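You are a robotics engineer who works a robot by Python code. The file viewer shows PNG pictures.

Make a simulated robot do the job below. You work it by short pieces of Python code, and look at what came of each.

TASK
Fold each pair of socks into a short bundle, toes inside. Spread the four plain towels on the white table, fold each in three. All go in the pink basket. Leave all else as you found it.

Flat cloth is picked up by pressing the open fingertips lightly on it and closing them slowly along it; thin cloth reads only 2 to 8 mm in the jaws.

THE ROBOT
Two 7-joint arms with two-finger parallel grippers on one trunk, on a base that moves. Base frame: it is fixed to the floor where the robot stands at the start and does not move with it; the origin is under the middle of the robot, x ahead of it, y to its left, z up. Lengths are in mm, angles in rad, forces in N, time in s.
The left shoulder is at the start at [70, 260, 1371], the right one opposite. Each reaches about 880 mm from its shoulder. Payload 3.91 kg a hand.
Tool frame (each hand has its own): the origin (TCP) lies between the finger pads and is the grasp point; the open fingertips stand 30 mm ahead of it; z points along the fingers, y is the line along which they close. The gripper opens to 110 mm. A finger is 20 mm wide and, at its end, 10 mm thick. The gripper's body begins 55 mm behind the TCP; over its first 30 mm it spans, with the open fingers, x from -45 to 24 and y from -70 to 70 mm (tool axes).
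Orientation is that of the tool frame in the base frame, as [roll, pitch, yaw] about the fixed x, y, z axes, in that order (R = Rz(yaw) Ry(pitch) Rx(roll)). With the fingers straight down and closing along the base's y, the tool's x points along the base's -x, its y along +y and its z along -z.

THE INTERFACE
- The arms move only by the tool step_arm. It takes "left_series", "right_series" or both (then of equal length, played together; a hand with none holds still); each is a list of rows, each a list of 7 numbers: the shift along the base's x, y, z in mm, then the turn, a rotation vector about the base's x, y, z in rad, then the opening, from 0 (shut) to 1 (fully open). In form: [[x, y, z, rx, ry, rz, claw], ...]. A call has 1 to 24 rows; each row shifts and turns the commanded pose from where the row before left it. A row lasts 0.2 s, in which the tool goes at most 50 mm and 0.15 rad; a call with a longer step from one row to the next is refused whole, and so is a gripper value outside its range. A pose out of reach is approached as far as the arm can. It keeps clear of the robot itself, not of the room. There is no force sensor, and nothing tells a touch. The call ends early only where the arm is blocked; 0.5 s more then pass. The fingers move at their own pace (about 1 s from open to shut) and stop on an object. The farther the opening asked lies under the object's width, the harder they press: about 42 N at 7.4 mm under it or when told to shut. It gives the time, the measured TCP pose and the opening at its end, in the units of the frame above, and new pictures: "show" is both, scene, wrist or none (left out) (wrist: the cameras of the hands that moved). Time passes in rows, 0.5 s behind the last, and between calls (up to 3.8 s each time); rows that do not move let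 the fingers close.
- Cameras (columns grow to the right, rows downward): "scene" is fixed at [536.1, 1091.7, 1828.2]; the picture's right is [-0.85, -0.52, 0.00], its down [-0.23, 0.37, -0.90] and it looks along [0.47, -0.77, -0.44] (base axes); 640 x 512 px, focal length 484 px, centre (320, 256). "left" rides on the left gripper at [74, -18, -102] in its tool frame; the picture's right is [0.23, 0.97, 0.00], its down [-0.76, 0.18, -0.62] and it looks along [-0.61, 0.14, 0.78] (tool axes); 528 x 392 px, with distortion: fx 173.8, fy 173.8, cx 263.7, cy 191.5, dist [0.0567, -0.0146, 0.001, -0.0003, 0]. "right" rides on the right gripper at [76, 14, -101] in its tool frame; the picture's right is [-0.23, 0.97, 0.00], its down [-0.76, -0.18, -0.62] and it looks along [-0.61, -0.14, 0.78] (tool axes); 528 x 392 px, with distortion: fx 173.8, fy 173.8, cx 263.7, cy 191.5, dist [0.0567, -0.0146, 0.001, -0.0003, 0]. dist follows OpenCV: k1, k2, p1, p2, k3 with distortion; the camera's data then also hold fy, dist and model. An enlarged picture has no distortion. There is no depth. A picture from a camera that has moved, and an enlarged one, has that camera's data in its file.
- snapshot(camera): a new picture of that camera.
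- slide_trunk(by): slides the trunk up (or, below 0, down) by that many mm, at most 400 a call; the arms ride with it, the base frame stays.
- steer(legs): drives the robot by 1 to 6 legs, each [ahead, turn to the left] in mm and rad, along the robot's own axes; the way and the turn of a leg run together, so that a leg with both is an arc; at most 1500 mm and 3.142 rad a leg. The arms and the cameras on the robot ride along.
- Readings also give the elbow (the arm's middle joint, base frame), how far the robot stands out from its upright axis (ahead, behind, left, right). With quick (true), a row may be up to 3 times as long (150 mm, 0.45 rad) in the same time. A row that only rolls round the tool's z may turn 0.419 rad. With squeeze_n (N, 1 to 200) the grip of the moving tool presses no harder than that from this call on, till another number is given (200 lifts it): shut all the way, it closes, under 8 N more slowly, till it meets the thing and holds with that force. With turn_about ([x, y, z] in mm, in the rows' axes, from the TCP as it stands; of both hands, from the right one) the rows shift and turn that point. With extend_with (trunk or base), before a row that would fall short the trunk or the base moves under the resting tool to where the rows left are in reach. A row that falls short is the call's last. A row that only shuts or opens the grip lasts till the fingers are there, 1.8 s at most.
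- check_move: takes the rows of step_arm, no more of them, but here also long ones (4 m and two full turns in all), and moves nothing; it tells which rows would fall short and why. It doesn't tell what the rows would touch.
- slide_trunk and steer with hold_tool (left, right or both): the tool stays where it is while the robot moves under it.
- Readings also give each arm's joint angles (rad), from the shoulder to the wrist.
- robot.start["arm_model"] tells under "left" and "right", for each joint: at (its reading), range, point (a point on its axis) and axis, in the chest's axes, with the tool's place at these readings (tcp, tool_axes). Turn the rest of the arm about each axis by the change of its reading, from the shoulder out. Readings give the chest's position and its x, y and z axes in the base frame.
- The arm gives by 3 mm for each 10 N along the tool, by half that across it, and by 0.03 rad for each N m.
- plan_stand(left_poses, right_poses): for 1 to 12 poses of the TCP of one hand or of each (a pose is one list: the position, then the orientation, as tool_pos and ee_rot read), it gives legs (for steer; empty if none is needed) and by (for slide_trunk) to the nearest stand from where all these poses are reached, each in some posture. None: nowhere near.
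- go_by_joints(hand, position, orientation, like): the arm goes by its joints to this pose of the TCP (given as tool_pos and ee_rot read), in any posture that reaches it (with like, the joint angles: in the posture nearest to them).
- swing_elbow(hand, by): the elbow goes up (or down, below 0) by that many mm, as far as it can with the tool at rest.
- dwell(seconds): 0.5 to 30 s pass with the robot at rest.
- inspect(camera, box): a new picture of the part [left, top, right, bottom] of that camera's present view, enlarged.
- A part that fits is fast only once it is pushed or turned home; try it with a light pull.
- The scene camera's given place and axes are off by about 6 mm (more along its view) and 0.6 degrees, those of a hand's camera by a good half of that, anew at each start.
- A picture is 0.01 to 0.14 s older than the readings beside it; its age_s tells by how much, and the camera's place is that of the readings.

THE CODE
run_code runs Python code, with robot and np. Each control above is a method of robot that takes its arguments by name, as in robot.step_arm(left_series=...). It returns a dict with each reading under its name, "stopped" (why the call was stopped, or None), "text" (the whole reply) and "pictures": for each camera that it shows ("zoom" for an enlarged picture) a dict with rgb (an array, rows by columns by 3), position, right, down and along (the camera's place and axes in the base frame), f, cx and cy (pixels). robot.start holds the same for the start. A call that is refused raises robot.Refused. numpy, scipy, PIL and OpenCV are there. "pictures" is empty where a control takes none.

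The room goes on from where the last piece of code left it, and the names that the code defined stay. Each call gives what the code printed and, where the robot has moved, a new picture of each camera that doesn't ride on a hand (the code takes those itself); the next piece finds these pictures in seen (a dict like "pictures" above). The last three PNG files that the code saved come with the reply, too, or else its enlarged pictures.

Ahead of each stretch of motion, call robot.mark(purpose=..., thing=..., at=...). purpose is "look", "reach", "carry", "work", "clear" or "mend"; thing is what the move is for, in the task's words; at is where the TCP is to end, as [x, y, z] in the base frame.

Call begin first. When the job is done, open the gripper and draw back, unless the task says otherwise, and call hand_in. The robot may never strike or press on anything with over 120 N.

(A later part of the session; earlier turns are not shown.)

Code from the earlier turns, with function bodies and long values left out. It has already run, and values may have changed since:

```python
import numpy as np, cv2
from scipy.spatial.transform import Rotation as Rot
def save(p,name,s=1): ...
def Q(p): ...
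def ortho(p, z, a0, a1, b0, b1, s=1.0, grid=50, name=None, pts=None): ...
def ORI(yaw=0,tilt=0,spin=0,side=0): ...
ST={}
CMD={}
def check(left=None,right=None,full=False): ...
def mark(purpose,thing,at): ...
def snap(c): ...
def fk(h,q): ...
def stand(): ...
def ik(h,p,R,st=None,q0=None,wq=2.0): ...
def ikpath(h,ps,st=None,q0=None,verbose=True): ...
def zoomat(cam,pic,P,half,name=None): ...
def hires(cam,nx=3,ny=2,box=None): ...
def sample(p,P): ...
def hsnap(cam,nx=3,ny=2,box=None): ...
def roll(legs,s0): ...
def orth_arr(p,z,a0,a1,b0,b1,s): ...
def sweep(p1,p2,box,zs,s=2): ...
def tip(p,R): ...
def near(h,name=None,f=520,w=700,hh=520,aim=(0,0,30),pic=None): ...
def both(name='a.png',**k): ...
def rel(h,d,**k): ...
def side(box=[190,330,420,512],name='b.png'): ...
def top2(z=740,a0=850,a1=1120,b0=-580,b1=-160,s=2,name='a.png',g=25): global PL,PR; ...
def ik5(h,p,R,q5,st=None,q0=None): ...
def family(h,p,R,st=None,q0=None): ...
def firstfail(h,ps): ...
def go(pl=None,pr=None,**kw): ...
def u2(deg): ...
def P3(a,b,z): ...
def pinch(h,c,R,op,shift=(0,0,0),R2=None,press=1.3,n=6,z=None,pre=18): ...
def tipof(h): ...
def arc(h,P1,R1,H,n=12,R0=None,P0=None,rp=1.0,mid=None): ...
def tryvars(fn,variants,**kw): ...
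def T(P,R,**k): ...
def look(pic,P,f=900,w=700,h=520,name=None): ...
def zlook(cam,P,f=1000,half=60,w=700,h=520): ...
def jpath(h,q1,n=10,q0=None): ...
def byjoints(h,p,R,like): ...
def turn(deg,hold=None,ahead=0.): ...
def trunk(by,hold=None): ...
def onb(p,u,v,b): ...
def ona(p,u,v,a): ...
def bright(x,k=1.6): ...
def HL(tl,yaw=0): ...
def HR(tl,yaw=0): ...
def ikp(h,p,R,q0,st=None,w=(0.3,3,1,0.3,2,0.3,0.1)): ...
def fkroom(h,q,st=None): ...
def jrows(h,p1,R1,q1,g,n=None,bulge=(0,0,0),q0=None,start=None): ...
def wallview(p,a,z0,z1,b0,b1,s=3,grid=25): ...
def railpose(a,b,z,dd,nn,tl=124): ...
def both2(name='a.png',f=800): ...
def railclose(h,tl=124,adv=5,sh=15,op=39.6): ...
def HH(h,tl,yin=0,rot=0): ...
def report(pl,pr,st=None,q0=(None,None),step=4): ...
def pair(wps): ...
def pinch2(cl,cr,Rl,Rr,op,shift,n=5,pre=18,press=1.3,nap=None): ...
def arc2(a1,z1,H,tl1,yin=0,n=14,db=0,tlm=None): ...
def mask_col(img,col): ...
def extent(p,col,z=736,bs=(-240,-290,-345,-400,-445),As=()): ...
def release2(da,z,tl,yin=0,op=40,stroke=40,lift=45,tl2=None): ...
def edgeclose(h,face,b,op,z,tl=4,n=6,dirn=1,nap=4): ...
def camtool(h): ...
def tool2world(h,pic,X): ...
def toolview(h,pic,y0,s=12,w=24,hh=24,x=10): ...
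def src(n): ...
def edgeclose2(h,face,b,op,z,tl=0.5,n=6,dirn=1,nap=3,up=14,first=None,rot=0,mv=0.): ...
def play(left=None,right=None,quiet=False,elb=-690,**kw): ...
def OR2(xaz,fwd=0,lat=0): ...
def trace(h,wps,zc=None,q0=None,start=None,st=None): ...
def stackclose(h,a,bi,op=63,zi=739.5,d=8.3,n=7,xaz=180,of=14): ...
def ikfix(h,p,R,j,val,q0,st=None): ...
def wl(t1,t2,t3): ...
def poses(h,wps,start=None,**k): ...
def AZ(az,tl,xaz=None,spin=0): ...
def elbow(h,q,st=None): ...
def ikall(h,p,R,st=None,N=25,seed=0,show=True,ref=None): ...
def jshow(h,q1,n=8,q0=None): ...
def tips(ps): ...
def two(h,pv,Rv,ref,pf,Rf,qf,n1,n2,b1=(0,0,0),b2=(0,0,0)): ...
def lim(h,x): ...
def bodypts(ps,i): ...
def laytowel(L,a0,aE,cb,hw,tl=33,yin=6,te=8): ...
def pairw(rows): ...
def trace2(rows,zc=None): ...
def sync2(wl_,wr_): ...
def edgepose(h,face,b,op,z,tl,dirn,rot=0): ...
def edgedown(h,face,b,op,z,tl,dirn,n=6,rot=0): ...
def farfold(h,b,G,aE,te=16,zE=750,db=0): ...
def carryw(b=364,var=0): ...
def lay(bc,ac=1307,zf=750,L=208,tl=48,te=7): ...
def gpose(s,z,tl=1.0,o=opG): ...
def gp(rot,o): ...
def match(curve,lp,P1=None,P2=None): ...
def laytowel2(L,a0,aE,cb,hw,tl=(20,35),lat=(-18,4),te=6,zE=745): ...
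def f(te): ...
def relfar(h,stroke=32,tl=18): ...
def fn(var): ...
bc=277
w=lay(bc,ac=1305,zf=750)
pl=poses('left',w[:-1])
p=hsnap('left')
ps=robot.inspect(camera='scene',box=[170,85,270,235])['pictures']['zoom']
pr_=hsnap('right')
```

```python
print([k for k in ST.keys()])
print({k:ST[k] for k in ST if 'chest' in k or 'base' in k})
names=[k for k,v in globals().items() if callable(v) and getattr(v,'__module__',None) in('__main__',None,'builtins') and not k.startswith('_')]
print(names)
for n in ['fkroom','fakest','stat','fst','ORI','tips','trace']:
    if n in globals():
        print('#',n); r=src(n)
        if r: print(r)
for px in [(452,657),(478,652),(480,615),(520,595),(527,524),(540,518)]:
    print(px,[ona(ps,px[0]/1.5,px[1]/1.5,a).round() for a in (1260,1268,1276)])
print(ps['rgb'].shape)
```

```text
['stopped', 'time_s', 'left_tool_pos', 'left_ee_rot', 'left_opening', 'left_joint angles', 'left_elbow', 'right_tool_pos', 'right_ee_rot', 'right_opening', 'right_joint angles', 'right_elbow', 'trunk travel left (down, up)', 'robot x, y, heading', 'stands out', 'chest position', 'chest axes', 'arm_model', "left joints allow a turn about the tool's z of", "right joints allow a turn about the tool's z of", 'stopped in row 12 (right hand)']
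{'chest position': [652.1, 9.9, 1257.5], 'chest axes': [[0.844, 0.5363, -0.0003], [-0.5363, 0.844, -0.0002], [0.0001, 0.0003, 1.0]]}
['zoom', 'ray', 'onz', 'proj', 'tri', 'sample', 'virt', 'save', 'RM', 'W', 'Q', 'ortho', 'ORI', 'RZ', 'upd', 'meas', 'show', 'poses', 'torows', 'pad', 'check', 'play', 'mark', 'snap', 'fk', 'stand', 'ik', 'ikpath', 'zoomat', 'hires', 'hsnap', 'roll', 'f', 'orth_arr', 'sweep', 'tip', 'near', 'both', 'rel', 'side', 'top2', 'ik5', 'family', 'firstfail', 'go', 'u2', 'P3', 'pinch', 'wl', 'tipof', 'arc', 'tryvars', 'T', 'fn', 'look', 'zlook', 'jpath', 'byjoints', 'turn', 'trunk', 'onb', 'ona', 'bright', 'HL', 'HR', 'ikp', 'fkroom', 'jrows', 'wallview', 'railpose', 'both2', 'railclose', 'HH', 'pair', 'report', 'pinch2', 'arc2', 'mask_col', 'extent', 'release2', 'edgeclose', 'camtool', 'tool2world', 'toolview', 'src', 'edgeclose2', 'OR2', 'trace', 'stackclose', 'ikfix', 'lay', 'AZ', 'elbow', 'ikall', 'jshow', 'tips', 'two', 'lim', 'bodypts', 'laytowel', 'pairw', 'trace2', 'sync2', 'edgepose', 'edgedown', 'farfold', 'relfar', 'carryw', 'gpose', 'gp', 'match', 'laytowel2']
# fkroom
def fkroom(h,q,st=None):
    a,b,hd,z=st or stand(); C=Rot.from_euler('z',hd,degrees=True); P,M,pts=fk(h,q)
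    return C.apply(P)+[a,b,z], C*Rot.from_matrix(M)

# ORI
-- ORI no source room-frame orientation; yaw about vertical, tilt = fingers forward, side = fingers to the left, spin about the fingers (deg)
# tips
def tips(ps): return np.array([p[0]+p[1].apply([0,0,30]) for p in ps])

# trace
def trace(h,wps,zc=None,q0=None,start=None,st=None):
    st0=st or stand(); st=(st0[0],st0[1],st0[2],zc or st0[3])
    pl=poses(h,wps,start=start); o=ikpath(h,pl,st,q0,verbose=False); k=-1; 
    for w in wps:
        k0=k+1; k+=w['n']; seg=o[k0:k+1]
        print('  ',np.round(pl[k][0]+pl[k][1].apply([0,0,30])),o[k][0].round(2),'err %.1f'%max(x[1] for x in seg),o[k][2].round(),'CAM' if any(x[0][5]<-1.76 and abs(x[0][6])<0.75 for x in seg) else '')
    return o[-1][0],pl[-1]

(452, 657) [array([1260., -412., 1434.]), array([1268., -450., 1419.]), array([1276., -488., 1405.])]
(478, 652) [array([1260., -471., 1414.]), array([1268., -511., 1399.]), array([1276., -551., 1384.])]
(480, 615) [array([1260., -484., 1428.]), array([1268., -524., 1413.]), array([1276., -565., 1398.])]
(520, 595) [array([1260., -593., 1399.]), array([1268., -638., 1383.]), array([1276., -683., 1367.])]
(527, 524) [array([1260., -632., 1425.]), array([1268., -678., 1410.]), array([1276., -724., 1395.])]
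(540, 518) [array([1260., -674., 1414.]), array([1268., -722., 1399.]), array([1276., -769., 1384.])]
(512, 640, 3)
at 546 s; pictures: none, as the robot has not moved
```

```python
print(stand())
qL=np.array([0.3,-0.01,-0.48,1.93,0.45,0.04,-1.75]); qR=np.array([0.34,-0.13,-0.61,1.82,0.54,0.11,-1.84])
a0,b0,hd0,z0=stand()
for hd in (-0.6,-7,-12,-18):
    st=(a0,b0,hd,1425)
    print('heading',hd)
    for h,b,q0,Hf in(('left',-478,qL,HL),('right',-672,qR,HR)):
        for yaw in (0,):
            R=Hf(124,yaw); P=[tip(railpose(1266,b,1398,-90,13),R),tip(railpose(1266,b,1398,22,13),R),tip(P3(1150,b,1470),Hf(116))]
            ps_=[[P[0],R,0]]*10+[[P[0]+(P[1]-P[0])*i/5,R,0] for i in range(1,6)]+[[P[1]+(P[2]-P[1])*i/5,Hf(124-8*i/5),0] for i in range(1,6)]
            o=ikpath(h,ps_,st,q0,verbose=False)
            for k in (9,14,19): print('  ',h,o[k][0].round(2),'err %.1f'%o[k][1],o[k][2].round())
```

```text
(np.float64(554.097560079263), np.float64(-343.9597562422203), np.float64(-0.5570676931608153), np.float64(1257.5))
heading -0.6
   left [ 0.81 -0.37 -1.36  1.1   1.37 -0.12 -1.48] err 0.0 [ 877. -253. 1194.]
   left [ 1.35 -0.37 -2.1   0.68  1.31 -1.03 -0.7 ] err 3.2 [ 956. -250. 1335.]
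   left [ 2.02 -0.36 -2.32  1.62  0.65 -1.98  0.11] err 0.0 [ 947. -241. 1556.]
   right [ 0.26  0.41 -0.25  1.99  0.36 -0.08 -1.29] err 0.0 [ 740. -749. 1094.]
   right [ 0.57  0.36 -0.27  1.73  0.28 -0.13 -1.24] err 0.0 [ 836. -734. 1140.]
   right [ 0.44  0.5  -0.2   2.31  0.26 -0.7  -1.23] err 0.0 [ 789. -784. 1136.]
heading -7
   left [ 0.53 -0.37 -0.86  1.39  0.95  0.21 -1.86] err 0.0 [ 825. -276. 1138.]
   left [ 0.84 -0.37 -0.8   1.1   0.96  0.08 -1.65] err 0.0 [ 904. -284. 1211.]
   left [ 0.83 -0.37 -1.11  1.64  1.38 -0.32 -2.12] err 0.0 [ 896. -288. 1205.]
   right [ 0.36  0.31 -0.34  1.89  0.3  -0.05 -1.3 ] err 0.0 [ 734. -735. 1096.]
   right [ 0.65  0.24 -0.35  1.61  0.24 -0.07 -1.26] err 0.0 [ 828. -721. 1149.]
   right [ 0.53  0.38 -0.29  2.21  0.2  -0.66 -1.25] err 0.0 [ 779. -767. 1135.]
heading -12
   left [ 0.43 -0.37 -0.68  1.52  0.79  0.26 -2.  ] err 0.0 [ 807. -291. 1121.]
   left [ 0.72 -0.37 -0.54  1.29  0.76  0.17 -1.88] err 0.0 [ 887. -304. 1181.]
   left [ 0.71 -0.37 -0.94  1.76  1.25 -0.22 -2.26] err 0.0 [ 876. -311. 1177.]
   right [ 0.43  0.23 -0.4   1.81  0.26 -0.02 -1.31] err 0.0 [ 729. -724. 1099.]
   right [ 0.71  0.15 -0.4   1.51  0.21 -0.02 -1.28] err 0.0 [ 821. -711. 1159.]
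   right [ 0.59  0.29 -0.35  2.13  0.16 -0.62 -1.26] err 0.0 [ 770. -755. 1136.]
heading -18
   left [ 0.37 -0.34 -0.55  1.65  0.71  0.25 -2.09] err 0.0 [ 800. -301. 1108.]
   left [ 0.64 -0.34 -0.39  1.45  0.66  0.15 -2.01] err 0.0 [ 882. -320. 1159.]
   left [ 0.62 -0.37 -0.79  1.89  1.13 -0.17 -2.4 ] err 0.0 [ 859. -335. 1157.]
   right [ 0.5   0.13 -0.46  1.7   0.21  0.02 -1.32] err 0.0 [ 723. -710. 1107.]
   right [ 0.77  0.03 -0.45  1.38  0.18  0.05 -1.29] err 0.0 [ 812. -699. 1174.]
   right [ 0.64  0.18 -0.41  2.03  0.12 -0.56 -1.27] err 0.0 [ 758. -740. 1141.]
at 546 s; pictures: none, as the robot has not moved
```

```python
def HY(h,tl,yaw):
    f=ORI(yaw,tl).apply([0,0,1]); s=1 if h=='left' else -1
    x=s*u2(90); x=x-f*(x@f); x/=np.linalg.norm(x)
    return Rot.from_matrix(np.stack([x,np.cross(f,x),f],1))
print(HY('left',124,0).as_matrix().round(2),HL(124).as_matrix().round(2))
print(HY('right',124,-15).as_matrix().round(2),HR(124,-15).as_matrix().round(2))
for hd in (-12,-18,-24):
  for yaw in (-8,-15,-22):
    st=(a0,b0,hd,1425)
    print('heading',hd,'yaw',yaw)
    for h,b,q0,Hf in(('left',-478,qL,HL),('right',-672,qR,HR)):
        R=HY(h,124,yaw); dv=u2(yaw)
        P1=railpose(1266,b,1398,22,13); P0=P1-112*R.apply([0,0,1])
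        P=[tip(P0,R),tip(P1,R),tip(P3(1150,b+60,1470),HY(h,116,yaw))]
        ps_=[[P[0],R,0]]*10+[[P[0]+(P[1]-P[0])*i/5,R,0] for i in range(1,6)]+[[P[1]+(P[2]-P[1])*i/5,HY(h,124-8*i/5,yaw),0] for i in range(1,6)]
        o=ikpath(h,ps_,st,q0,verbose=False)
        print('  ',h,o[14][0].round(2),'err %.1f'%max(x[1] for x in o[9:]),[o[k][2].round() for k in (9,14,19)])
```

```text
[[ 0.   -0.56  0.83]
 [ 1.    0.    0.  ]
 [ 0.    0.83  0.56]] [[-0.   -0.56  0.83]
 [ 1.    0.    0.  ]
 [-0.    0.83  0.56]]
[[-0.18  0.57  0.8 ]
 [-0.98  0.   -0.21]
 [-0.12 -0.82  0.56]] [[-0.26  0.54  0.8 ]
 [-0.97 -0.14 -0.21]
 [-0.   -0.83  0.56]]
heading -12 yaw -8
   left [ 0.66 -0.34 -0.47  1.41  0.55  0.1  -1.94] err 0.0 [array([ 800., -262., 1103.]), array([ 880., -289., 1163.]), array([ 822., -293., 1130.])]
   right [ 0.7   0.06 -0.38  1.51  0.31 -0.04 -1.37] err 0.0 [array([ 737., -679., 1091.]), array([ 826., -677., 1154.]), array([ 793., -630., 1119.])]
heading -12 yaw -15
   left [ 0.66 -0.25 -0.49  1.47  0.46  0.02 -1.9 ] err 0.0 [array([ 812., -227., 1093.]), array([ 891., -262., 1155.]), array([ 824., -277., 1121.])]
   right [ 0.69 -0.03 -0.36  1.49  0.4  -0.02 -1.45] err 0.0 [array([ 745., -638., 1090.]), array([ 831., -647., 1153.]), array([ 795., -583., 1122.])]
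heading -12 yaw -22
   left [ 0.66 -0.17 -0.51  1.51  0.38 -0.03 -1.83] err 0.0 [array([ 827., -191., 1088.]), array([ 904., -234., 1150.]), array([ 846., -242., 1114.])]
   right [ 0.7  -0.11 -0.33  1.44  0.48  0.03 -1.51] err 0.0 [array([ 755., -599., 1095.]), array([ 838., -617., 1158.]), array([ 797., -546., 1130.])]
heading -18 yaw -8
   left [ 0.62 -0.25 -0.42  1.54  0.57  0.04 -1.98] err 0.0 [array([ 810., -262., 1091.]), array([ 892., -291., 1146.]), array([ 817., -316., 1123.])]
   right [ 0.75 -0.06 -0.42  1.37  0.28  0.03 -1.37] err 0.0 [array([ 729., -667., 1100.]), array([ 816., -667., 1170.]), array([ 776., -628., 1128.])]
heading -18 yaw -15
   left [ 0.62 -0.16 -0.44  1.59  0.49 -0.03 -1.92] err 0.0 [array([ 822., -227., 1082.]), array([ 903., -263., 1138.]), array([ 832., -291., 1114.])]
   right [ 0.75 -0.14 -0.4   1.35  0.37  0.05 -1.44] err 0.0 [array([ 737., -629., 1101.]), array([ 821., -638., 1171.]), array([ 779., -584., 1132.])]
heading -18 yaw -22
   left [ 0.62 -0.08 -0.46  1.63  0.4  -0.08 -1.85] err 0.0 [array([ 837., -189., 1078.]), array([ 917., -234., 1135.]), array([ 856., -255., 1107.])]
   right [ 0.75 -0.22 -0.37  1.3   0.46  0.1  -1.5 ] err 0.0 [array([ 747., -591., 1108.]), array([ 828., -609., 1177.]), array([ 781., -547., 1139.])]
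heading -24 yaw -8
   left [ 0.58 -0.16 -0.37  1.66  0.59 -0.01 -2.01] err 0.0 [array([ 818., -263., 1081.]), array([ 903., -293., 1131.]), array([ 823., -332., 1116.])]
   right [ 0.81 -0.17 -0.46  1.22  0.25  0.11 -1.37] err 0.0 [array([ 722., -656., 1112.]), array([ 807., -656., 1190.]), array([ 761., -624., 1138.])]
heading -24 yaw -15
   left [ 0.57 -0.08 -0.38  1.71  0.51 -0.09 -1.95] err 0.0 [array([ 831., -227., 1073.]), array([ 915., -265., 1124.]), array([ 839., -307., 1107.])]
   right [ 0.8  -0.25 -0.43  1.19  0.34  0.13 -1.43] err 0.0 [array([ 730., -618., 1114.]), array([ 812., -628., 1193.]), array([ 763., -582., 1142.])]
heading -24 yaw -22
   left [ 0.57  0.01 -0.39  1.75  0.43 -0.14 -1.87] err 0.0 [array([ 847., -188., 1070.]), array([ 929., -235., 1122.]), array([ 864., -271., 1100.])]
   right [ 0.81 -0.33 -0.39  1.14  0.43  0.18 -1.48] err 0.0 [array([ 739., -582., 1122.]), array([ 818., -601., 1200.]), array([ 768., -556., 1150.])]
at 546 s; pictures: none, as the robot has not moved
```

```python
mark('reach','yellow towel',[1180,-455,1350])
trunk(168)
turn(-11.5)
print(stand(),tipof('left'),tipof('right'))
YAW=-15
RL,RR=HY('left',124,YAW),HY('right',124,YAW)
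PL0=railpose(1266,-478,1398,22,13)-125*RL.apply([0,0,1]); PR0=railpose(1266,-672,1398,22,13)-125*RR.apply([0,0,1])
print(PL0,PR0)
def settle(h,p,R,q0,n=15):
    return ikpath(h,[[p,R,0]]*n,None,q0,verbose=False)[-1]
oL=settle('left',tip(PL0,RL),RL,qL); oR=settle('right',tip(PR0,RR),RR,qR)
print(oL,oR)
jshow('left',oL[0]); print(); jshow('right',oR[0])
```

```text
left pos [1099.6  277.5 1098.9] err [0. 0. 0.] rerr 0.000 open 37.8 elbow [ 768.  256. 1336.] q [0.869, 1.175, -0.742, 1.244, -1.251, -0.267, 3.014]
right pos [1011.3 -521.9 1087.7] err [0. 0. 0.] rerr 0.000 open 40.0 elbow [ 647. -588. 1047.] q [-0.016, -0.033, -0.147, 2.328, -0.216, -1.621, -1.265]
t 548.5 base [ 554. -346.] hd -0.6 chest z 1425.1 out [580.0, 280.0, 700.0, 320.0]
left pos [1212.8  154.7 1100.8] err [0. 0. 0.] rerr 0.000 open 37.8 elbow [ 883.  202. 1337.] q [0.871, 1.176, -0.74, 1.244, -1.253, -0.262, 3.005]
right pos [ 966.3 -611.5 1088.1] err [0. 0. 0.] rerr 0.000 open 40.0 elbow [ 597. -601. 1047.] q [-0.016, -0.037, -0.145, 2.33, -0.211, -1.623, -1.272]
t 550.1 base [ 552. -344.] hd -11.7 chest z 1425.1 out [580.0, 280.0, 700.0, 320.0]
(np.float64(554.2305283843415), np.float64(-345.2334592805477), np.float64(-11.67244891869879), np.float64(1425.1)) [1223.78499537  152.53101192 1072.96912982] [ 985.51031463 -612.19140564 1065.09556132]
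[1176.87071856 -451.17866089 1351.18061939] [1176.87071856 -645.17866089 1351.18061939]
(array([ 0.34257852, -0.19449879, -0.62313738,  1.76484125,  0.51030602,
        0.0679182 , -1.99636869]), np.float64(2.9027848374536923e-13), array([ 801.07252314, -223.49293882, 1087.29671954]), array([1000.69421154, -403.90414172, 1228.18885976])) (array([ 3.80012472e-01,  8.94810941e-03, -4.29963722e-01,  1.80974329e+00,
        4.69272834e-01,  7.34412718e-04, -1.54477919e+00]), np.float64(2.3871131853025425e-13), array([ 735.06941885, -638.54733082, 1084.17063218]), array([1000.65927874, -597.93024225, 1228.22830436]))
   [1223.  154. 1073.] [ 0.37 -0.07 -0.93] wrist [1142.  170. 1277.] elb [ 883.  197. 1326.]
   [1273.    8. 1047.] [ 0.47 -0.3  -0.83] wrist [1170.   75. 1230.] elb [ 909.  162. 1289.]
   [1292. -139. 1047.] [ 0.53 -0.53 -0.67] wrist [1177.  -23. 1193.] elb [ 924.  116. 1242.]
   [1286. -274. 1074.] [ 0.55 -0.71 -0.44] wrist [1165. -117. 1170.] elb [ 927.   65. 1197.]
   [1263. -381. 1124.] [ 0.56 -0.81 -0.17] wrist [1141. -203. 1162.] elb [ 919.   10. 1157.]
   [1236. -453. 1190.] [ 0.58 -0.81  0.11] wrist [1108. -275. 1166.] elb [ 900.  -48. 1125.]
   [1210. -485. 1259.] [ 0.63 -0.69  0.35] wrist [1072. -333. 1182.] elb [ 873. -108. 1101.]
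   [1191. -482. 1317.] [ 0.71 -0.48  0.51] wrist [1035. -376. 1203.] elb [ 839. -166. 1088.]
   [1177. -451. 1351.] [ 0.8  -0.21  0.56] wrist [1001. -404. 1228.] elb [ 801. -223. 1087.]

   [ 986. -611. 1066.] [ 0.64 -0.02 -0.77] wrist [ 845. -607. 1234.] elb [ 598. -601. 1047.]
   [1036. -602. 1093.] [ 0.77  0.02 -0.63] wrist [ 866. -606. 1232.] elb [ 616. -606. 1048.]
   [1080. -599. 1125.] [ 0.88  0.03 -0.48] wrist [ 887. -605. 1231.] elb [ 634. -611. 1051.]
   [1117. -600. 1161.] [ 0.95  0.02 -0.31] wrist [ 908. -604. 1229.] elb [ 651. -615. 1054.]
   [1146. -605. 1199.] [ 0.99 -0.01 -0.13] wrist [ 928. -602. 1228.] elb [ 669. -620. 1059.]
   [1167. -614. 1238.] [ 1.   -0.06  0.05] wrist [ 947. -601. 1228.] elb [ 686. -625. 1064.]
   [1179. -625. 1277.] [ 0.97 -0.11  0.23] wrist [ 966. -600. 1227.] elb [ 702. -629. 1070.]
   [1182. -636. 1315.] [ 0.9  -0.17  0.4 ] wrist [ 984. -599. 1228.] elb [ 719. -634. 1077.]
   [1177. -645. 1351.] [ 0.8  -0.21  0.56] wrist [1001. -598. 1228.] elb [ 735. -639. 1084.]
at 550 s; pictures: scene
```

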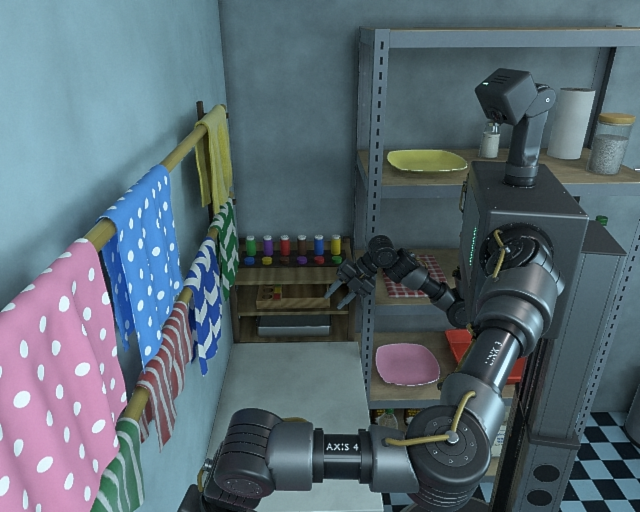

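```python
def swingroll(h,P1,R1,n,sgn,g,bulge=(0,0,0),fs=lambda t:t,fr=lambda t:t,start=None):
    p0,R0=(start or CMD[h])[:2]; z=[0,0,1]; f0,f1=R0.apply(z),R1.apply(z)
    ax=np.cross(f0,f1); ang=np.arctan2(np.linalg.norm(ax),f0@f1); ax/=np.linalg.norm(ax)
    rr=((Rot.from_rotvec(ax*ang)*R0).inv()*R1).as_rotvec()[2]
    if sgn and np.sign(rr)!=sgn: rr+=sgn*2*np.pi
    w0=p0-190*f0; w1=tip(P1,R1)-190*f1; out=[]
    for i in range(1,n+1):
        t=i/n; R=Rot.from_rotvec(ax*ang*fs(t))*R0*Rot.from_rotvec([0,0,rr*fr(t)])
        w=w0+(w1-w0)*t+np.array(bulge)*np.sin(np.pi*t); out.append([w+190*R.apply(z),R,g])
    return out,rr
# sign of q7 about the tool's z
q=np.array(ST['left_joint angles']); M0=fkroom('left',q)[1]; q2=q.copy(); q2[6]-=0.1; print((M0.inv()*fkroom('left',q2)[1]).as_rotvec().round(3))
for sg in (-1,1):
    pl,rr=swingroll('left',PL0,RL,26,sg,39.6/110,bulge=(-10,0,-20))
    print('sign',sg,rr,lim('left',pl),'max a',max(bodypts(pl,i)[:,0].max() for i in range(len(pl))).round())
    o=ikpath('left',pl,None,None,verbose=False)
    for k in range(1,26,3): print('   ',tips(pl)[k].round(),o[k][0].round(2),'%.1f'%o[k][1],o[k][2].round())
```

```text
[0.  0.  0.1]
sign -1 -2.97044718453653 (np.float64(26.0), np.float64(0.133)) max a 1267.0
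    [1237.  102. 1078.] [ 0.5   0.84  0.15  1.33 -1.44 -0.7   2.97] 14.1 [ 876.  146. 1223.]
    [1252.   26. 1092.] [ 0.47  0.36  0.65  1.57 -1.44 -1.12  2.97] 20.8 [ 882.    6. 1127.]
    [1263.  -48. 1114.] [ 0.6  -0.02  0.97  1.75 -1.44 -1.3   2.97] 5.6 [ 901. -135. 1122.]
    [1267. -121. 1144.] [ 0.58 -0.29  1.01  1.9  -1.09 -1.19  2.89] 0.0 [ 872. -230. 1126.]
    [1265. -191. 1181.] [ 0.38 -0.37  0.61  1.98 -0.54 -0.94  2.97] 7.9 [ 805. -255. 1102.]
    [1254. -260. 1222.] [ 0.27 -0.37  0.11  2.02  0.14 -0.76  2.97] 35.1 [ 769. -261. 1092.]
    [1237. -326. 1266.] [ 0.31 -0.37 -0.27  2.08  0.68 -0.74  2.97] 72.9 [ 779. -274. 1102.]
    [1211. -390. 1310.] [ 0.45 -0.37 -0.56  2.18  1.18 -0.82  2.97] 114.8 [ 816. -290. 1125.]
    [1177. -451. 1351.] [ 0.56 -0.37 -0.72  2.31  1.44 -0.94  2.97] 158.1 [ 842. -299. 1145.]
sign 1 3.312738122643056 (np.float64(26.0), np.float64(0.145)) max a 1268.0
    [1237.  102. 1078.] [ 0.78  1.19 -0.74  1.46 -1.08 -0.31  2.88] 0.0 [ 870.  206. 1329.]
    [1252.   26. 1092.] [ 0.71  1.18 -0.77  1.69 -0.82 -0.46  2.59] 0.0 [ 865.  205. 1316.]
    [1263.  -48. 1114.] [ 0.67  1.13 -0.83  1.85 -0.54 -0.65  2.16] 0.0 [ 870.  194. 1295.]
    [1267. -121. 1144.] [ 0.66  1.03 -0.93  1.95 -0.14 -0.82  1.54] 0.0 [ 882.  170. 1265.]
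    [1265. -191. 1181.] [ 0.66  0.86 -1.07  1.99  0.42 -0.89  0.7 ] 0.0 [ 901.  124. 1223.]
    [1254. -260. 1222.] [ 0.67  0.64 -1.17  1.97  0.89 -0.8  -0.13] 0.0 [ 920.   53. 1182.]
    [1237. -326. 1266.] [ 0.7   0.44 -1.24  1.91  1.13 -0.62 -0.77] 0.0 [ 934.  -20. 1160.]
    [1211. -390. 1310.] [ 0.75  0.26 -1.32  1.81  1.26 -0.42 -1.26] 0.0 [ 943.  -89. 1157.]
    [1177. -451. 1351.] [ 0.8   0.09 -1.4   1.66  1.35 -0.22 -1.67] 0.0 [ 947. -155. 1165.]
at 550 s; pictures: none, as the robot has not moved
```

```python
for bul in [(-70,0,-20),(-70,0,30),(-60,0,-80)]:
    pl,rr=swingroll('left',PL0,RL,26,1,39.6/110,bulge=bul)
    print(bul,lim('left',pl),'max a',max(bodypts(pl,i)[:,0].max() for i in range(len(pl))).round())
    o=ikpath('left',pl+[pl[-1]]*3,None,None,verbose=False)
    for k in list(range(1,26,4))+[28]: print('   ',tips(pl)[min(k,25)].round(),o[k][0].round(2),'%.1f'%o[k][1],o[k][2].round())
print(robot.start['arm_model']['left']['range'])
```

```text
(-70, 0, -20) (np.float64(26.0), np.float64(0.145)) max a 1260.0
    [1222.  102. 1078.] [ 0.74  1.23 -0.72  1.53 -1.07 -0.31  2.92] 0.0 [ 859.  215. 1333.]
    [1.217e+03 1.000e+00 1.098e+03] [ 0.6   1.25 -0.77  1.9  -0.69 -0.56  2.53] 0.0 [ 841.  221. 1323.]
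    [1210.  -97. 1133.] [ 0.51  1.13 -0.83  2.11 -0.21 -0.87  1.75] 0.0 [ 846.  200. 1277.]
    [1205. -191. 1181.] [ 0.4   0.8  -0.87  2.18  0.6  -0.94  0.36] 0.0 [ 852.  118. 1173.]
    [1200. -282. 1237.] [ 0.42  0.45 -0.93  2.12  0.95 -0.69 -0.66] 0.0 [ 862.    2. 1112.]
    [1192. -369. 1295.] [ 0.52  0.24 -1.05  1.96  1.05 -0.4  -1.28] 0.0 [ 884.  -84. 1109.]
    [1177. -451. 1351.] [ 0.65  0.05 -1.17  1.7   1.13 -0.11 -1.75] 0.0 [ 909. -162. 1131.]
    [1177. -451. 1351.] [ 0.65  0.05 -1.17  1.7   1.13 -0.11 -1.75] 0.0 [ 909. -162. 1131.]
(-70, 0, 30) (np.float64(27.0), np.float64(0.145)) max a 1260.0
    [1222.  102. 1090.] [ 0.74  1.23 -0.69  1.54 -1.11 -0.31  2.93] 0.0 [ 859.  215. 1335.]
    [1.217e+03 1.000e+00 1.131e+03] [ 0.64  1.26 -0.7   1.94 -0.83 -0.55  2.61] 0.0 [ 844.  222. 1333.]
    [1210.  -97. 1180.] [ 0.6   1.15 -0.73  2.18 -0.53 -0.9   1.99] 0.0 [ 858.  202. 1296.]
    [1205. -191. 1231.] [ 0.4   0.76 -0.67  2.26  0.35 -1.08  0.45] 0.1 [ 856.  111. 1170.]
    [1200. -282. 1278.] [ 0.37  0.32 -0.7   2.2   0.8  -0.8  -0.8 ] 0.0 [ 847.  -38. 1094.]
    [1192. -369. 1319.] [ 0.44  0.14 -0.85  2.01  0.88 -0.42 -1.38] 0.0 [ 859. -111. 1093.]
    [1177. -451. 1351.] [ 0.55 -0.   -1.01  1.72  0.96 -0.05 -1.81] 0.0 [ 878. -174. 1112.]
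    [1177. -451. 1351.] [ 0.55 -0.   -1.01  1.72  0.96 -0.05 -1.81] 0.0 [ 878. -174. 1112.]
(-60, 0, -80) (np.float64(29.0), np.float64(0.145)) max a 1262.0
    [1225.  102. 1063.] [ 0.72  1.22 -0.74  1.5  -1.03 -0.31  2.9 ] 0.0 [ 860.  212. 1327.]
    [1.223e+03 1.000e+00 1.058e+03] [ 0.55  1.21 -0.81  1.82 -0.56 -0.55  2.42] 0.0 [ 843.  213. 1303.]
    [1220.  -97. 1077.] [ 0.46  1.07 -0.93  1.97  0.03 -0.78  1.56] 0.0 [ 844.  187. 1251.]
    [1215. -191. 1121.] [ 0.43  0.8  -1.05  2.02  0.69 -0.78  0.43] 0.0 [ 855.  116. 1174.]
    [1208. -282. 1187.] [ 0.48  0.52 -1.12  1.98  1.03 -0.59 -0.49] 0.0 [ 874.   22. 1127.]
    [1197. -369. 1268.] [ 0.59  0.29 -1.21  1.87  1.17 -0.37 -1.17] 0.0 [ 902.  -70. 1123.]
    [1177. -451. 1351.] [ 0.73  0.08 -1.3   1.68  1.25 -0.17 -1.71] 0.0 [ 931. -157. 1149.]
    [1177. -451. 1351.] [ 0.73  0.08 -1.3   1.68  1.25 -0.17 -1.71] 0.0 [ 931. -157. 1149.]
[[-1.15192, 2.96706], [-0.40143, 2.56563], [-2.56563, 2.56563], [0.03491, 2.51327], [-1.46608, 1.46608], [-2.00713, 2.00713], [-3.00197, 3.00197]]
at 550 s; pictures: none, as the robot has not moved
```

```python
pl,rr=swingroll('left',PL0,RL,26,1,39.6/110,bulge=(-75,0,30))
print([ (int(bodypts(pl,i)[:,0].max()),int(bodypts(pl,i)[np.argmax(bodypts(pl,i)[:,0]),2])) for i in range(0,26,2)])
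pr,_=swingroll('right',PR0,RR,12,0,39.6/110)
print(lim('right',pr)); report(None,pr)
go(pl[:14])
report(pl[14:],pr)
print(check(pl[14:],pr)['text'][:300])
```

```text
[(1259, 1190), (1243, 1214), (1220, 1238), (1211, 1143), (1207, 1167), (1204, 1192), (1201, 1218), (1198, 1242), (1196, 1266), (1194, 1288), (1191, 1309), (1187, 1327), (1181, 1343)]
(np.float64(34.0), np.float64(0.124))
right maxerr 25.1 elbow b -883.0 -656.0 q2min 0.1 |q5|max 0.7 q6min -1.98 end [ 1.87  0.15 -2.54  1.83 -0.53 -1.98  1.6 ] [ 922. -728. 1512.]
every row is in reach
left pos [1171.3 -184.2 1237.3] err [-0.3  0.1 -0.1] rerr 0.002 open 39.4 elbow [ 854.  110. 1167.] q [0.387, 0.757, -0.67, 2.279, 0.389, -1.093, 0.401]
right pos [ 966.1 -610.9 1088.5] err [-0.2  0.6  0.4] rerr 0.002 open 40.0 elbow [ 598. -600. 1046.] q [-0.014, -0.037, -0.145, 2.332, -0.211, -1.625, -1.274]
t 554.0 base [ 552. -344.] hd -11.7 chest z 1424.5 out [600.0, 280.0, 590.0, 320.0]
left maxerr 0.1 elbow b -174.0 60.0 q2min -0.01 |q5|max 0.95 q6min -1.04 end [ 0.55 -0.01 -1.    1.72  0.95 -0.04 -1.82] [ 877. -174. 1111.]
right maxerr 24.7 elbow b -884.0 -653.0 q2min 0.1 |q5|max 0.66 q6min -1.98 end [ 1.87  0.15 -2.54  1.83 -0.53 -1.98  1.6 ] [ 921. -727. 1512.]
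right hand would fall short: row 12 (row 12: joint 3, 6 at its end (1 is at the shoulder); short by 19.0 mm and 0.122 rad; another posture of the arm reaches the last pose; with extend_with the robot looks for a place from which the rows are in reach)
right hand would fall short: row 12 (row 12: joint 3, 6 at its end (1 is at the shoulder); short by 19.0 mm and 0.122 rad; another posture of the arm reaches the last pose; with extend_with the robot looks for a place from which the rows are in reach)
at 554 s; pictures: scene
```

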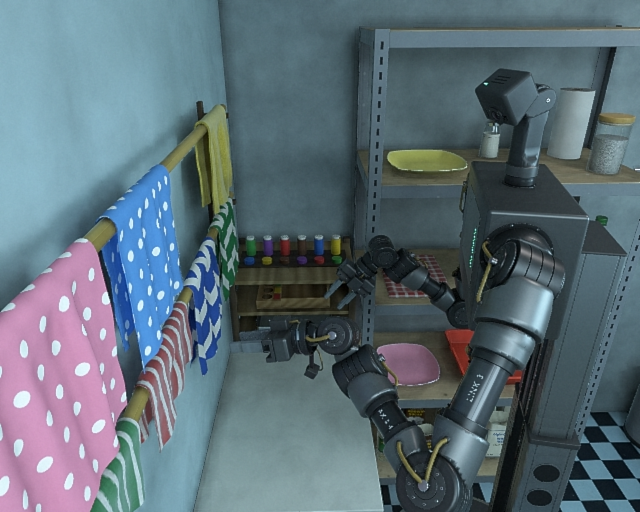

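```python
print(CMD['right'][0],CMD['right'][1].as_matrix().round(2),RR.as_matrix().round(2),PR0)
o=ikpath('right',pr,None,None,verbose=False)
for k in range(len(pr)): print(tips(pr)[k].round(),pr[k][1].apply([0,0,1]).round(2),o[k][0].round(2),'%.1f'%o[k][1],o[k][2].round())
prj=jrows('right',tip(PR0,RR),RR,oR[0],39.6/110)
o=ikpath('right',prj,None,None,verbose=False); print(len(prj))
for k in range(len(prj)): print(tips(prj)[k].round(),o[k][0].round(2),'%.1f'%o[k][1],o[k][2].round())
```

```text
[ 966.26535753 -611.53762668 1088.1       ] [[-0.14 -0.76  0.64]
 [-0.99  0.16 -0.02]
 [-0.08 -0.64 -0.77]] [[-0.18  0.57  0.8 ]
 [-0.98  0.   -0.21]
 [-0.12 -0.82  0.56]] [1176.87071856 -645.17866089 1351.18061939]
[1018. -617. 1083.] [ 0.73 -0.05 -0.68] [ 0.06  0.1  -0.22  2.29 -0.33 -1.51 -1.  ] 0.1 [ 615. -653. 1050.]
[1047. -622. 1103.] [ 0.8  -0.07 -0.59] [ 0.35  0.51 -0.63  2.25 -0.46 -1.42 -0.28] 0.4 [ 674. -807. 1115.]
[1074. -627. 1125.] [ 0.87 -0.1  -0.49] [ 1.27  0.68 -1.75  2.21 -0.57 -1.41  0.76] 0.9 [ 818. -884. 1327.]
[1099. -631. 1149.] [ 0.92 -0.12 -0.38] [ 1.63  0.47 -2.21  2.17 -0.63 -1.46  1.27] 0.2 [ 881. -831. 1427.]
[1120. -635. 1174.] [ 0.96 -0.14 -0.26] [ 1.72  0.37 -2.34  2.13 -0.65 -1.53  1.44] 0.0 [ 899. -800. 1456.]
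[1137. -638. 1200.] [ 0.98 -0.16 -0.14] [ 1.75  0.32 -2.39  2.08 -0.66 -1.61  1.51] 0.0 [ 907. -783. 1469.]
[1152. -641. 1226.] [ 0.98 -0.18 -0.02] [ 1.77  0.28 -2.41  2.04 -0.66 -1.7   1.56] 0.0 [ 911. -771. 1475.]
[1163. -643. 1253.] [ 0.98 -0.19  0.1 ] [ 1.78  0.25 -2.43  1.99 -0.66 -1.78  1.59] 0.0 [ 915. -762. 1479.]
[1171. -645. 1279.] [ 0.95 -0.2   0.22] [ 1.79  0.23 -2.45  1.94 -0.66 -1.86  1.62] 0.0 [ 918. -754. 1482.]
[1176. -645. 1304.] [ 0.92 -0.21  0.34] [ 1.79  0.21 -2.46  1.9  -0.66 -1.95  1.64] 0.0 [ 920. -747. 1483.]
[1178. -646. 1328.] [ 0.87 -0.21  0.45] [ 1.84  0.16 -2.54  1.86 -0.53 -1.98  1.6 ] 8.5 [ 922. -732. 1501.]
[1177. -645. 1351.] [ 0.8  -0.21  0.56] [ 1.87  0.15 -2.54  1.83 -0.53 -1.98  1.6 ] 24.7 [ 921. -727. 1512.]
12
[1020. -606. 1083.] [ 0.01 -0.06 -0.14  2.29 -0.2  -1.49 -1.3 ] 0.0 [ 610. -595. 1048.]
[1051. -602. 1103.] [ 0.05 -0.03 -0.17  2.24 -0.17 -1.36 -1.27] 0.0 [ 622. -606. 1049.]
[1080. -600. 1125.] [ 0.08 -0.04 -0.2   2.2  -0.06 -1.22 -1.35] 0.0 [ 634. -605. 1050.]
[1105. -600. 1148.] [ 0.11 -0.06 -0.2   2.16 -0.02 -1.08 -1.39] 0.0 [ 645. -600. 1053.]
[1127. -602. 1173.] [ 0.14 -0.08 -0.2   2.11  0.02 -0.95 -1.42] 0.0 [ 656. -596. 1055.]
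[1146. -606. 1199.] [ 0.16 -0.09 -0.2   2.07  0.05 -0.81 -1.45] 0.0 [ 668. -592. 1058.]
[1161. -611. 1225.] [ 0.19 -0.11 -0.2   2.03  0.07 -0.67 -1.48] 0.0 [ 678. -588. 1062.]
[1172. -618. 1251.] [ 0.22 -0.12 -0.2   1.99  0.1  -0.54 -1.52] 0.0 [ 689. -585. 1065.]
[1179. -625. 1277.] [ 0.25 -0.13 -0.2   1.94  0.13 -0.4  -1.55] 0.0 [ 699. -583. 1069.]
[1182. -632. 1303.] [ 0.27 -0.14 -0.2   1.9   0.15 -0.26 -1.58] 0.0 [ 709. -581. 1073.]
[1181. -639. 1328.] [ 0.3  -0.15 -0.2   1.86  0.17 -0.11 -1.62] 0.0 [ 719. -580. 1077.]
[1177. -645. 1351.] [ 0.33 -0.16 -0.2   1.82  0.19  0.03 -1.65] 0.0 [ 728. -580. 1081.]
at 554 s; pictures: none, as the robot has not moved
```

```python
def addyaw(ps,deg):
    out=[]; n=len(ps)
    for i,(p,R,g) in enumerate(ps):
        t=(i+1)/n; Y=Rot.from_euler('z',deg*np.sin(np.pi*t**0.7),degrees=True); w=p-190*R.apply([0,0,1]); R2=Y*R
        out.append([w+190*R2.apply([0,0,1]),R2,g])
    return out
for d in (-6,-3,0,3,6):
    x=addyaw(prj,d); print(d,lim('right',x),end=' '); report(None,x); print('    ',check(None,x)['text'][:80])
```

```text
-6 (np.float64(35.0), np.float64(0.133)) right maxerr 0.5 elbow b -804.0 -643.0 q2min 0.07 |q5|max 0.99 q6min -1.5 end [ 0.6   0.28 -0.93  1.77  0.99 -0.13 -1.34] [ 774. -737. 1129.]
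every row is in reach
     every row is in reach
-3 (np.float64(35.0), np.float64(0.131)) right maxerr 0.4 elbow b -733.0 -620.0 q2min 0.01 |q5|max 0.69 q6min -1.49 end [ 0.45  0.13 -0.63  1.8   0.69 -0.04 -1.46] [ 747. -683. 1096.]
every row is in reach
     every row is in reach
0 (np.float64(35.0), np.float64(0.135)) right maxerr 0.0 elbow b -606.0 -580.0 q2min -0.16 |q5|max 0.2 q6min -1.49 end [ 0.33 -0.16 -0.2   1.82  0.19  0.03 -1.65] [ 728. -580. 1081.]
every row is in reach
     every row is in reach
3 (np.float64(36.0), np.float64(0.139)) right maxerr 0.8 elbow b -569.0 -490.0 q2min -0.37 |q5|max 0.53 q6min -1.49 end [ 0.31 -0.37  0.09  1.82 -0.14  0.03 -1.79] [ 733. -510. 1098.]
right hand would fall short: row 2, 3, 4 (row 2: the arm would meet the robot's body; short by 23.0 mm and 0.087 rad; another posture of the arm reaches the last pose; with extend_with the robot looks for a place from which the rows are in reach)
     right hand would fall short: row 2, 3, 4 (row 2: the arm would meet the robot's 
6 (np.float64(37.0), np.float64(0.144)) right maxerr 2.3 elbow b -547.0 -487.0 q2min -0.37 |q5|max 0.85 q6min -1.49 end [ 0.31 -0.37  0.09  1.82 -0.14  0.03 -1.79] [ 733. -510. 1098.]
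right hand would fall short: row 2, 3, 4, 5, 6, 7, 8, 9, 10, 11 (row 2: the arm would meet the robot's body; short by 11.0 mm and 0.035 rad; another posture of the arm reaches the last pose; with extend_with the robot looks for a place from which the rows are in reach)
     right hand would fall short: row 2, 3, 4, 5, 6, 7, 8, 9, 10, 11 (row 2: the arm
at 554 s; pictures: scene
```

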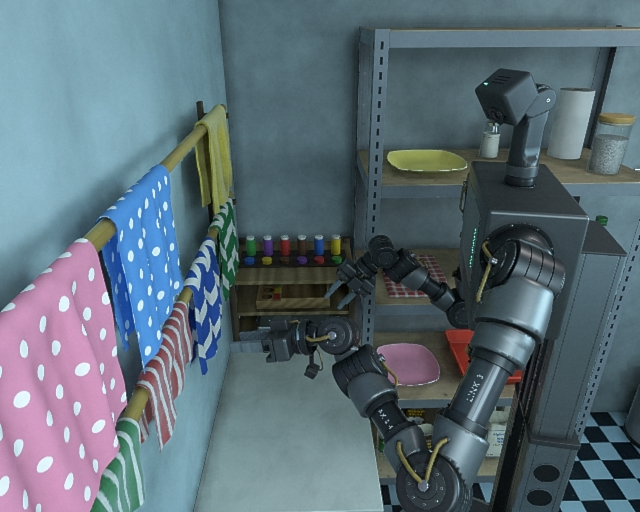

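```python
x=addyaw(prj,-0.7); report(pl[14:],x)
go(pl[14:],x)
pL=hsnap('left'); pR=hsnap('right')
save(np.hstack([wallview(pL,1268,1330,1640,-760,-400,2),wallview(pR,1268,1330,1640,-760,-400,2)]),'a.png')
ps=robot.inspect(camera='scene',box=[170,85,330,285])['pictures']['zoom']; save(ps,'b.png',1.5)
```

```text
left maxerr 0.1 elbow b -174.0 60.0 q2min -0.01 |q5|max 0.95 q6min -1.04 end [ 0.55 -0.01 -1.    1.72  0.95 -0.04 -1.82] [ 877. -174. 1111.]
right maxerr 0.1 elbow b -638.0 -601.0 q2min -0.08 |q5|max 0.32 q6min -1.49 end [ 0.35 -0.08 -0.3   1.82  0.32  0.02 -1.61] [ 730. -606. 1081.]
every row is in reach
left pos [1152.4 -445.7 1334.2] err [-0.5 -0.9 -0.2] rerr 0.004 open 39.4 elbow [ 875. -175. 1110.] q [0.545, -0.009, -0.991, 1.726, 0.944, -0.042, -1.822]
right pos [1152.4 -638.6 1334.6] err [-0.5  0.2  0.2] rerr 0.005 open 40.0 elbow [ 739. -659. 1089.] q [0.41, 0.068, -0.517, 1.805, 0.56, -0.016, -1.506]
t 556.9 base [ 552. -344.] hd -11.7 chest z 1425.0 out [690.0, 280.0, 330.0, 340.0]
at 557 s; pictures: scene, a.png, b.png
```

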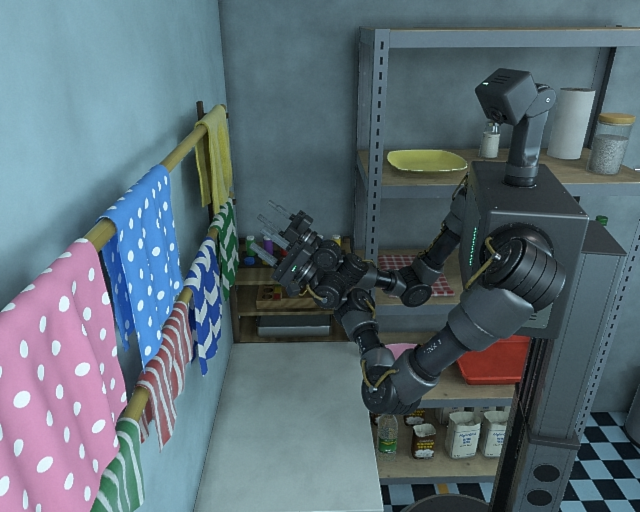

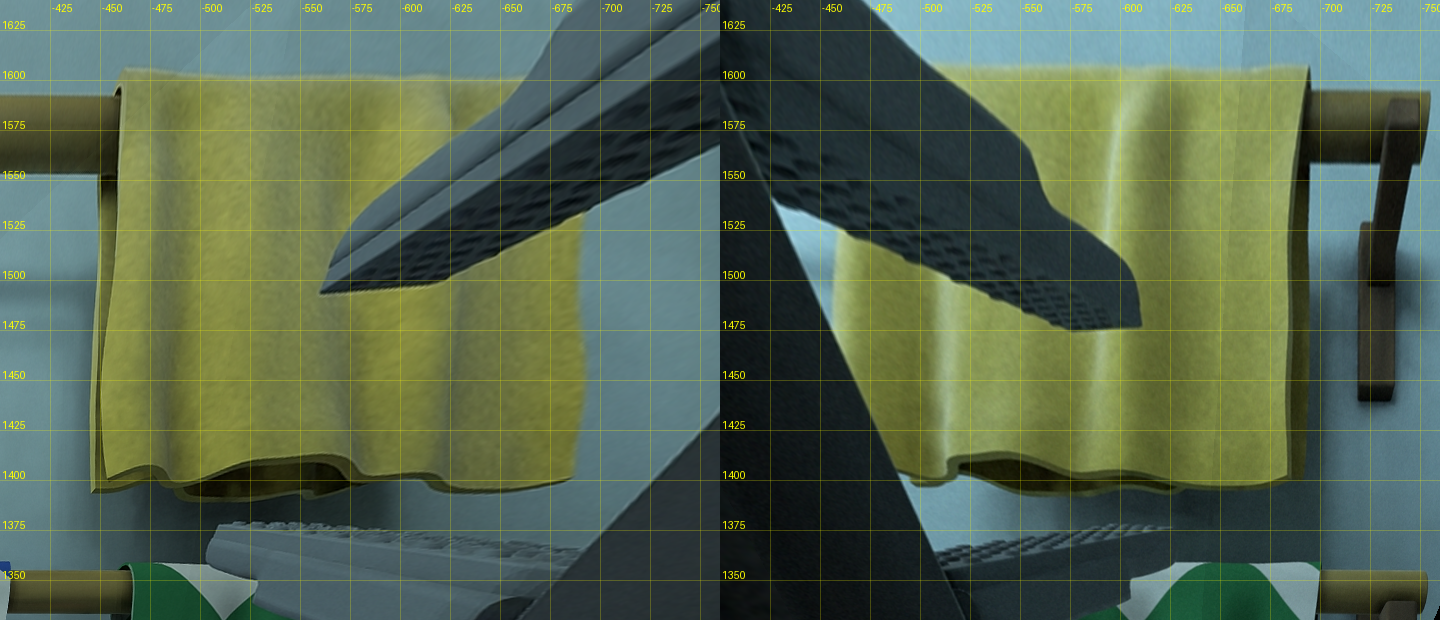

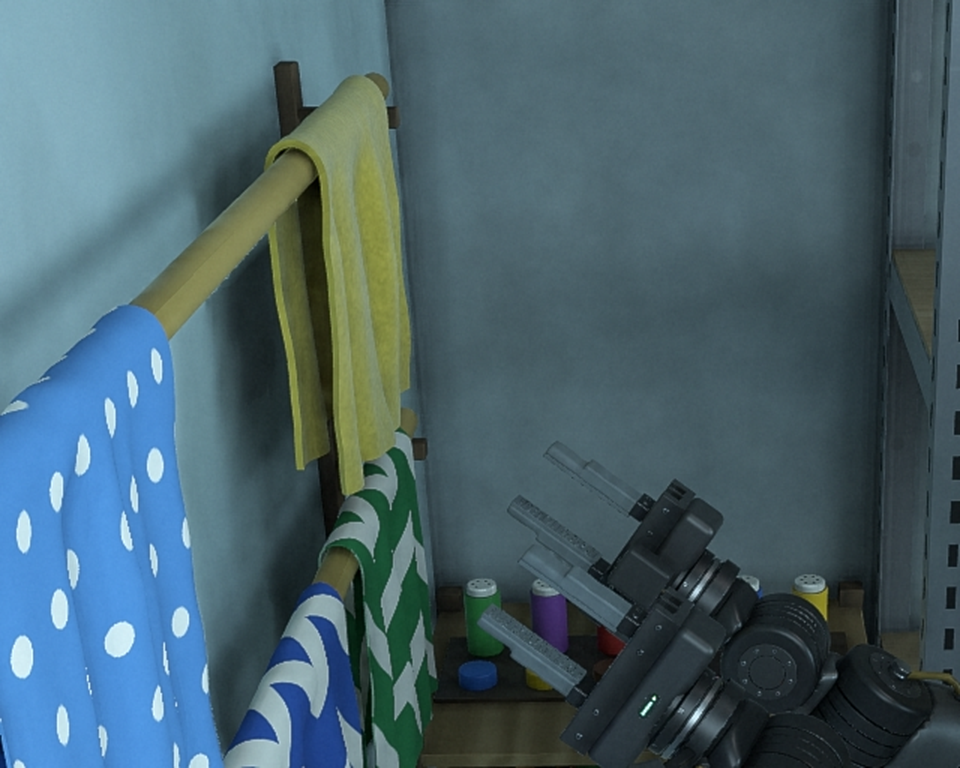

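```python
print(Q(pL['position']).round() if 'position' in pL else None, Q(pR['position']).round() if 'position' in pR else None)
A=ortho(pL,1399,1220,1340,-720,-420,4,10); B=ortho(pR,1400,1220,1340,-720,-420,4,10)
save(np.vstack([A,B]),'a.png')
save(np.vstack([wallview(pL,1268,1370,1440,-720,-420,4.5,10),wallview(pR,1268,1370,1440,-720,-420,4.5,10)]),'b.png')
```

```text
[1093. -353. 1272.] [1065. -691. 1258.]
at 557 s; pictures: a.png, b.png
```

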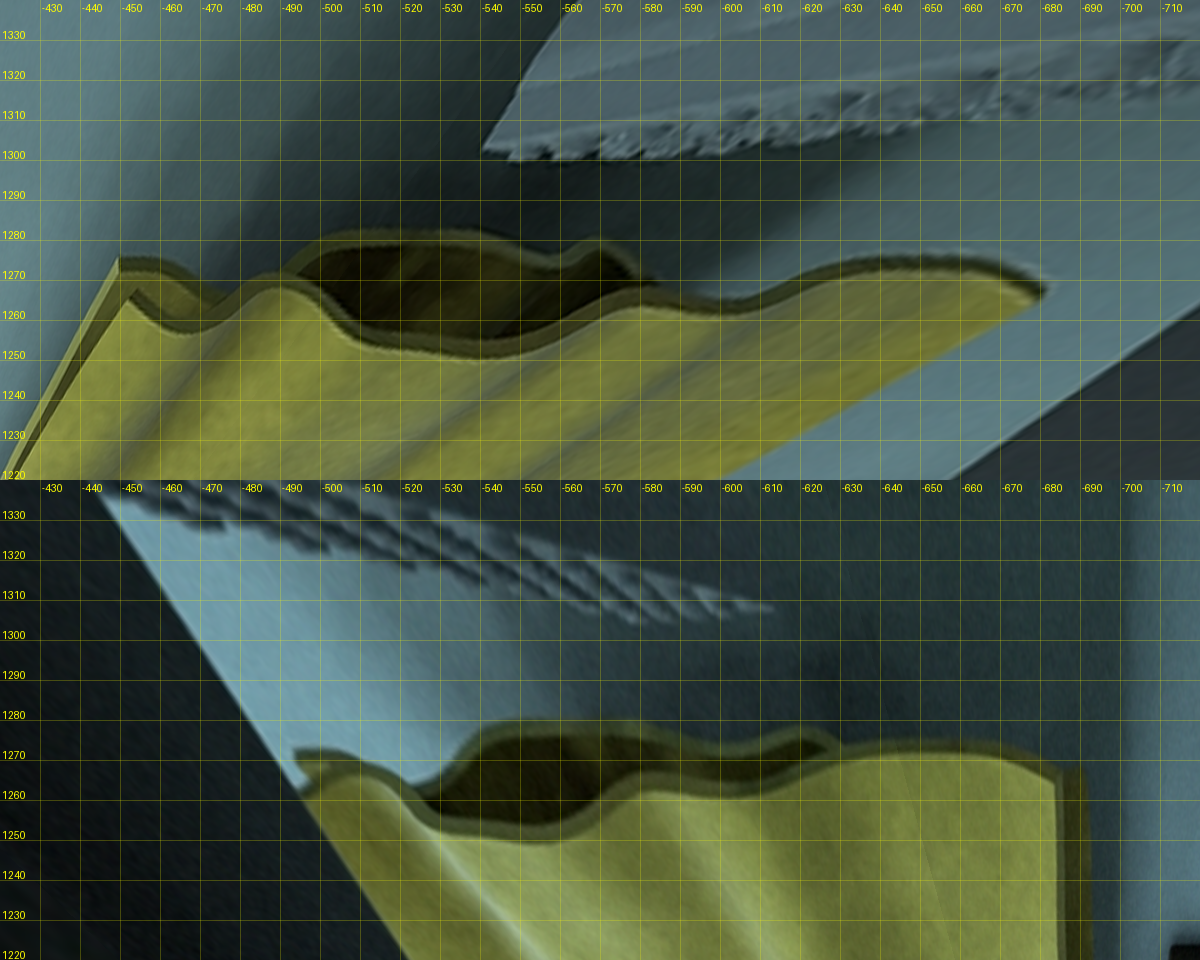

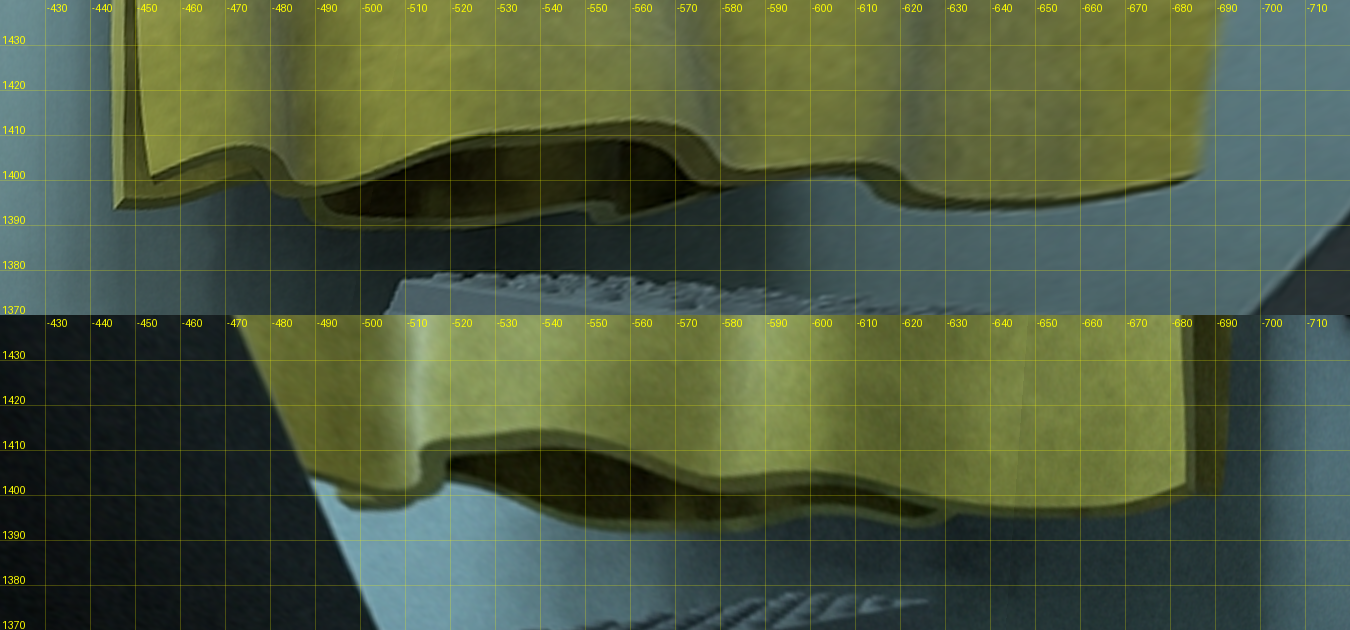

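```python
def rayto(p,P):
    o=Q(np.array(p['position'])); d=np.array(P,float)-o; return o,d/np.linalg.norm(d)
def meet(*rays):
    A=np.zeros((3,3)); b=np.zeros(3)
    for o,d in rays: M=np.eye(3)-np.outer(d,d); A+=M; b+=M@o
    X=np.linalg.solve(A,b); return X.round(1),[round(float(np.linalg.norm((X-o)-d*((X-o)@d))),1) for o,d in rays]
zs=robot.inspect(camera='scene',box=[205,185,245,225])['pictures']['zoom']; save(zs,'a.png',1.5); print(zs['rgb'].shape)
print('backL',meet(rayto(pL,[1275,-449,1399]),rayto(pR,[1272,-493,1400])))
print('crest',meet(rayto(pL,[1270,-489,1399]),rayto(pR,[1268,-509,1400])))
print('trough2',meet(rayto(pL,[1252,-541,1399]),rayto(pR,[1251,-555,1400])))
print('crest2',meet(rayto(pL,[1266,-580,1399]),rayto(pR,[1265,-583,1400])))
print('trough3',meet(rayto(pL,[1263,-601,1399]),rayto(pR,[1262,-605,1400])))
print('cornerR',meet(rayto(pL,[1267,-681,1399]),rayto(pR,[1266,-684,1400])))
```

```text
(512, 640, 3)
backL (array([1302.9, -464.1, 1419.9]), [1.2, 1.2])
crest (array([1281. , -497.9, 1408. ]), [0.9, 0.9])
trough2 (array([1258.8, -549.5, 1405.2]), [0.6, 0.6])
crest2 (array([1267.2, -582.1, 1400.7]), [0.7, 0.7])
trough3 (array([1264.7, -604. , 1401.1]), [0.7, 0.7])
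cornerR (array([1268.2, -683.9, 1400.7]), [0.7, 0.7])
at 557 s; pictures: a.png
```

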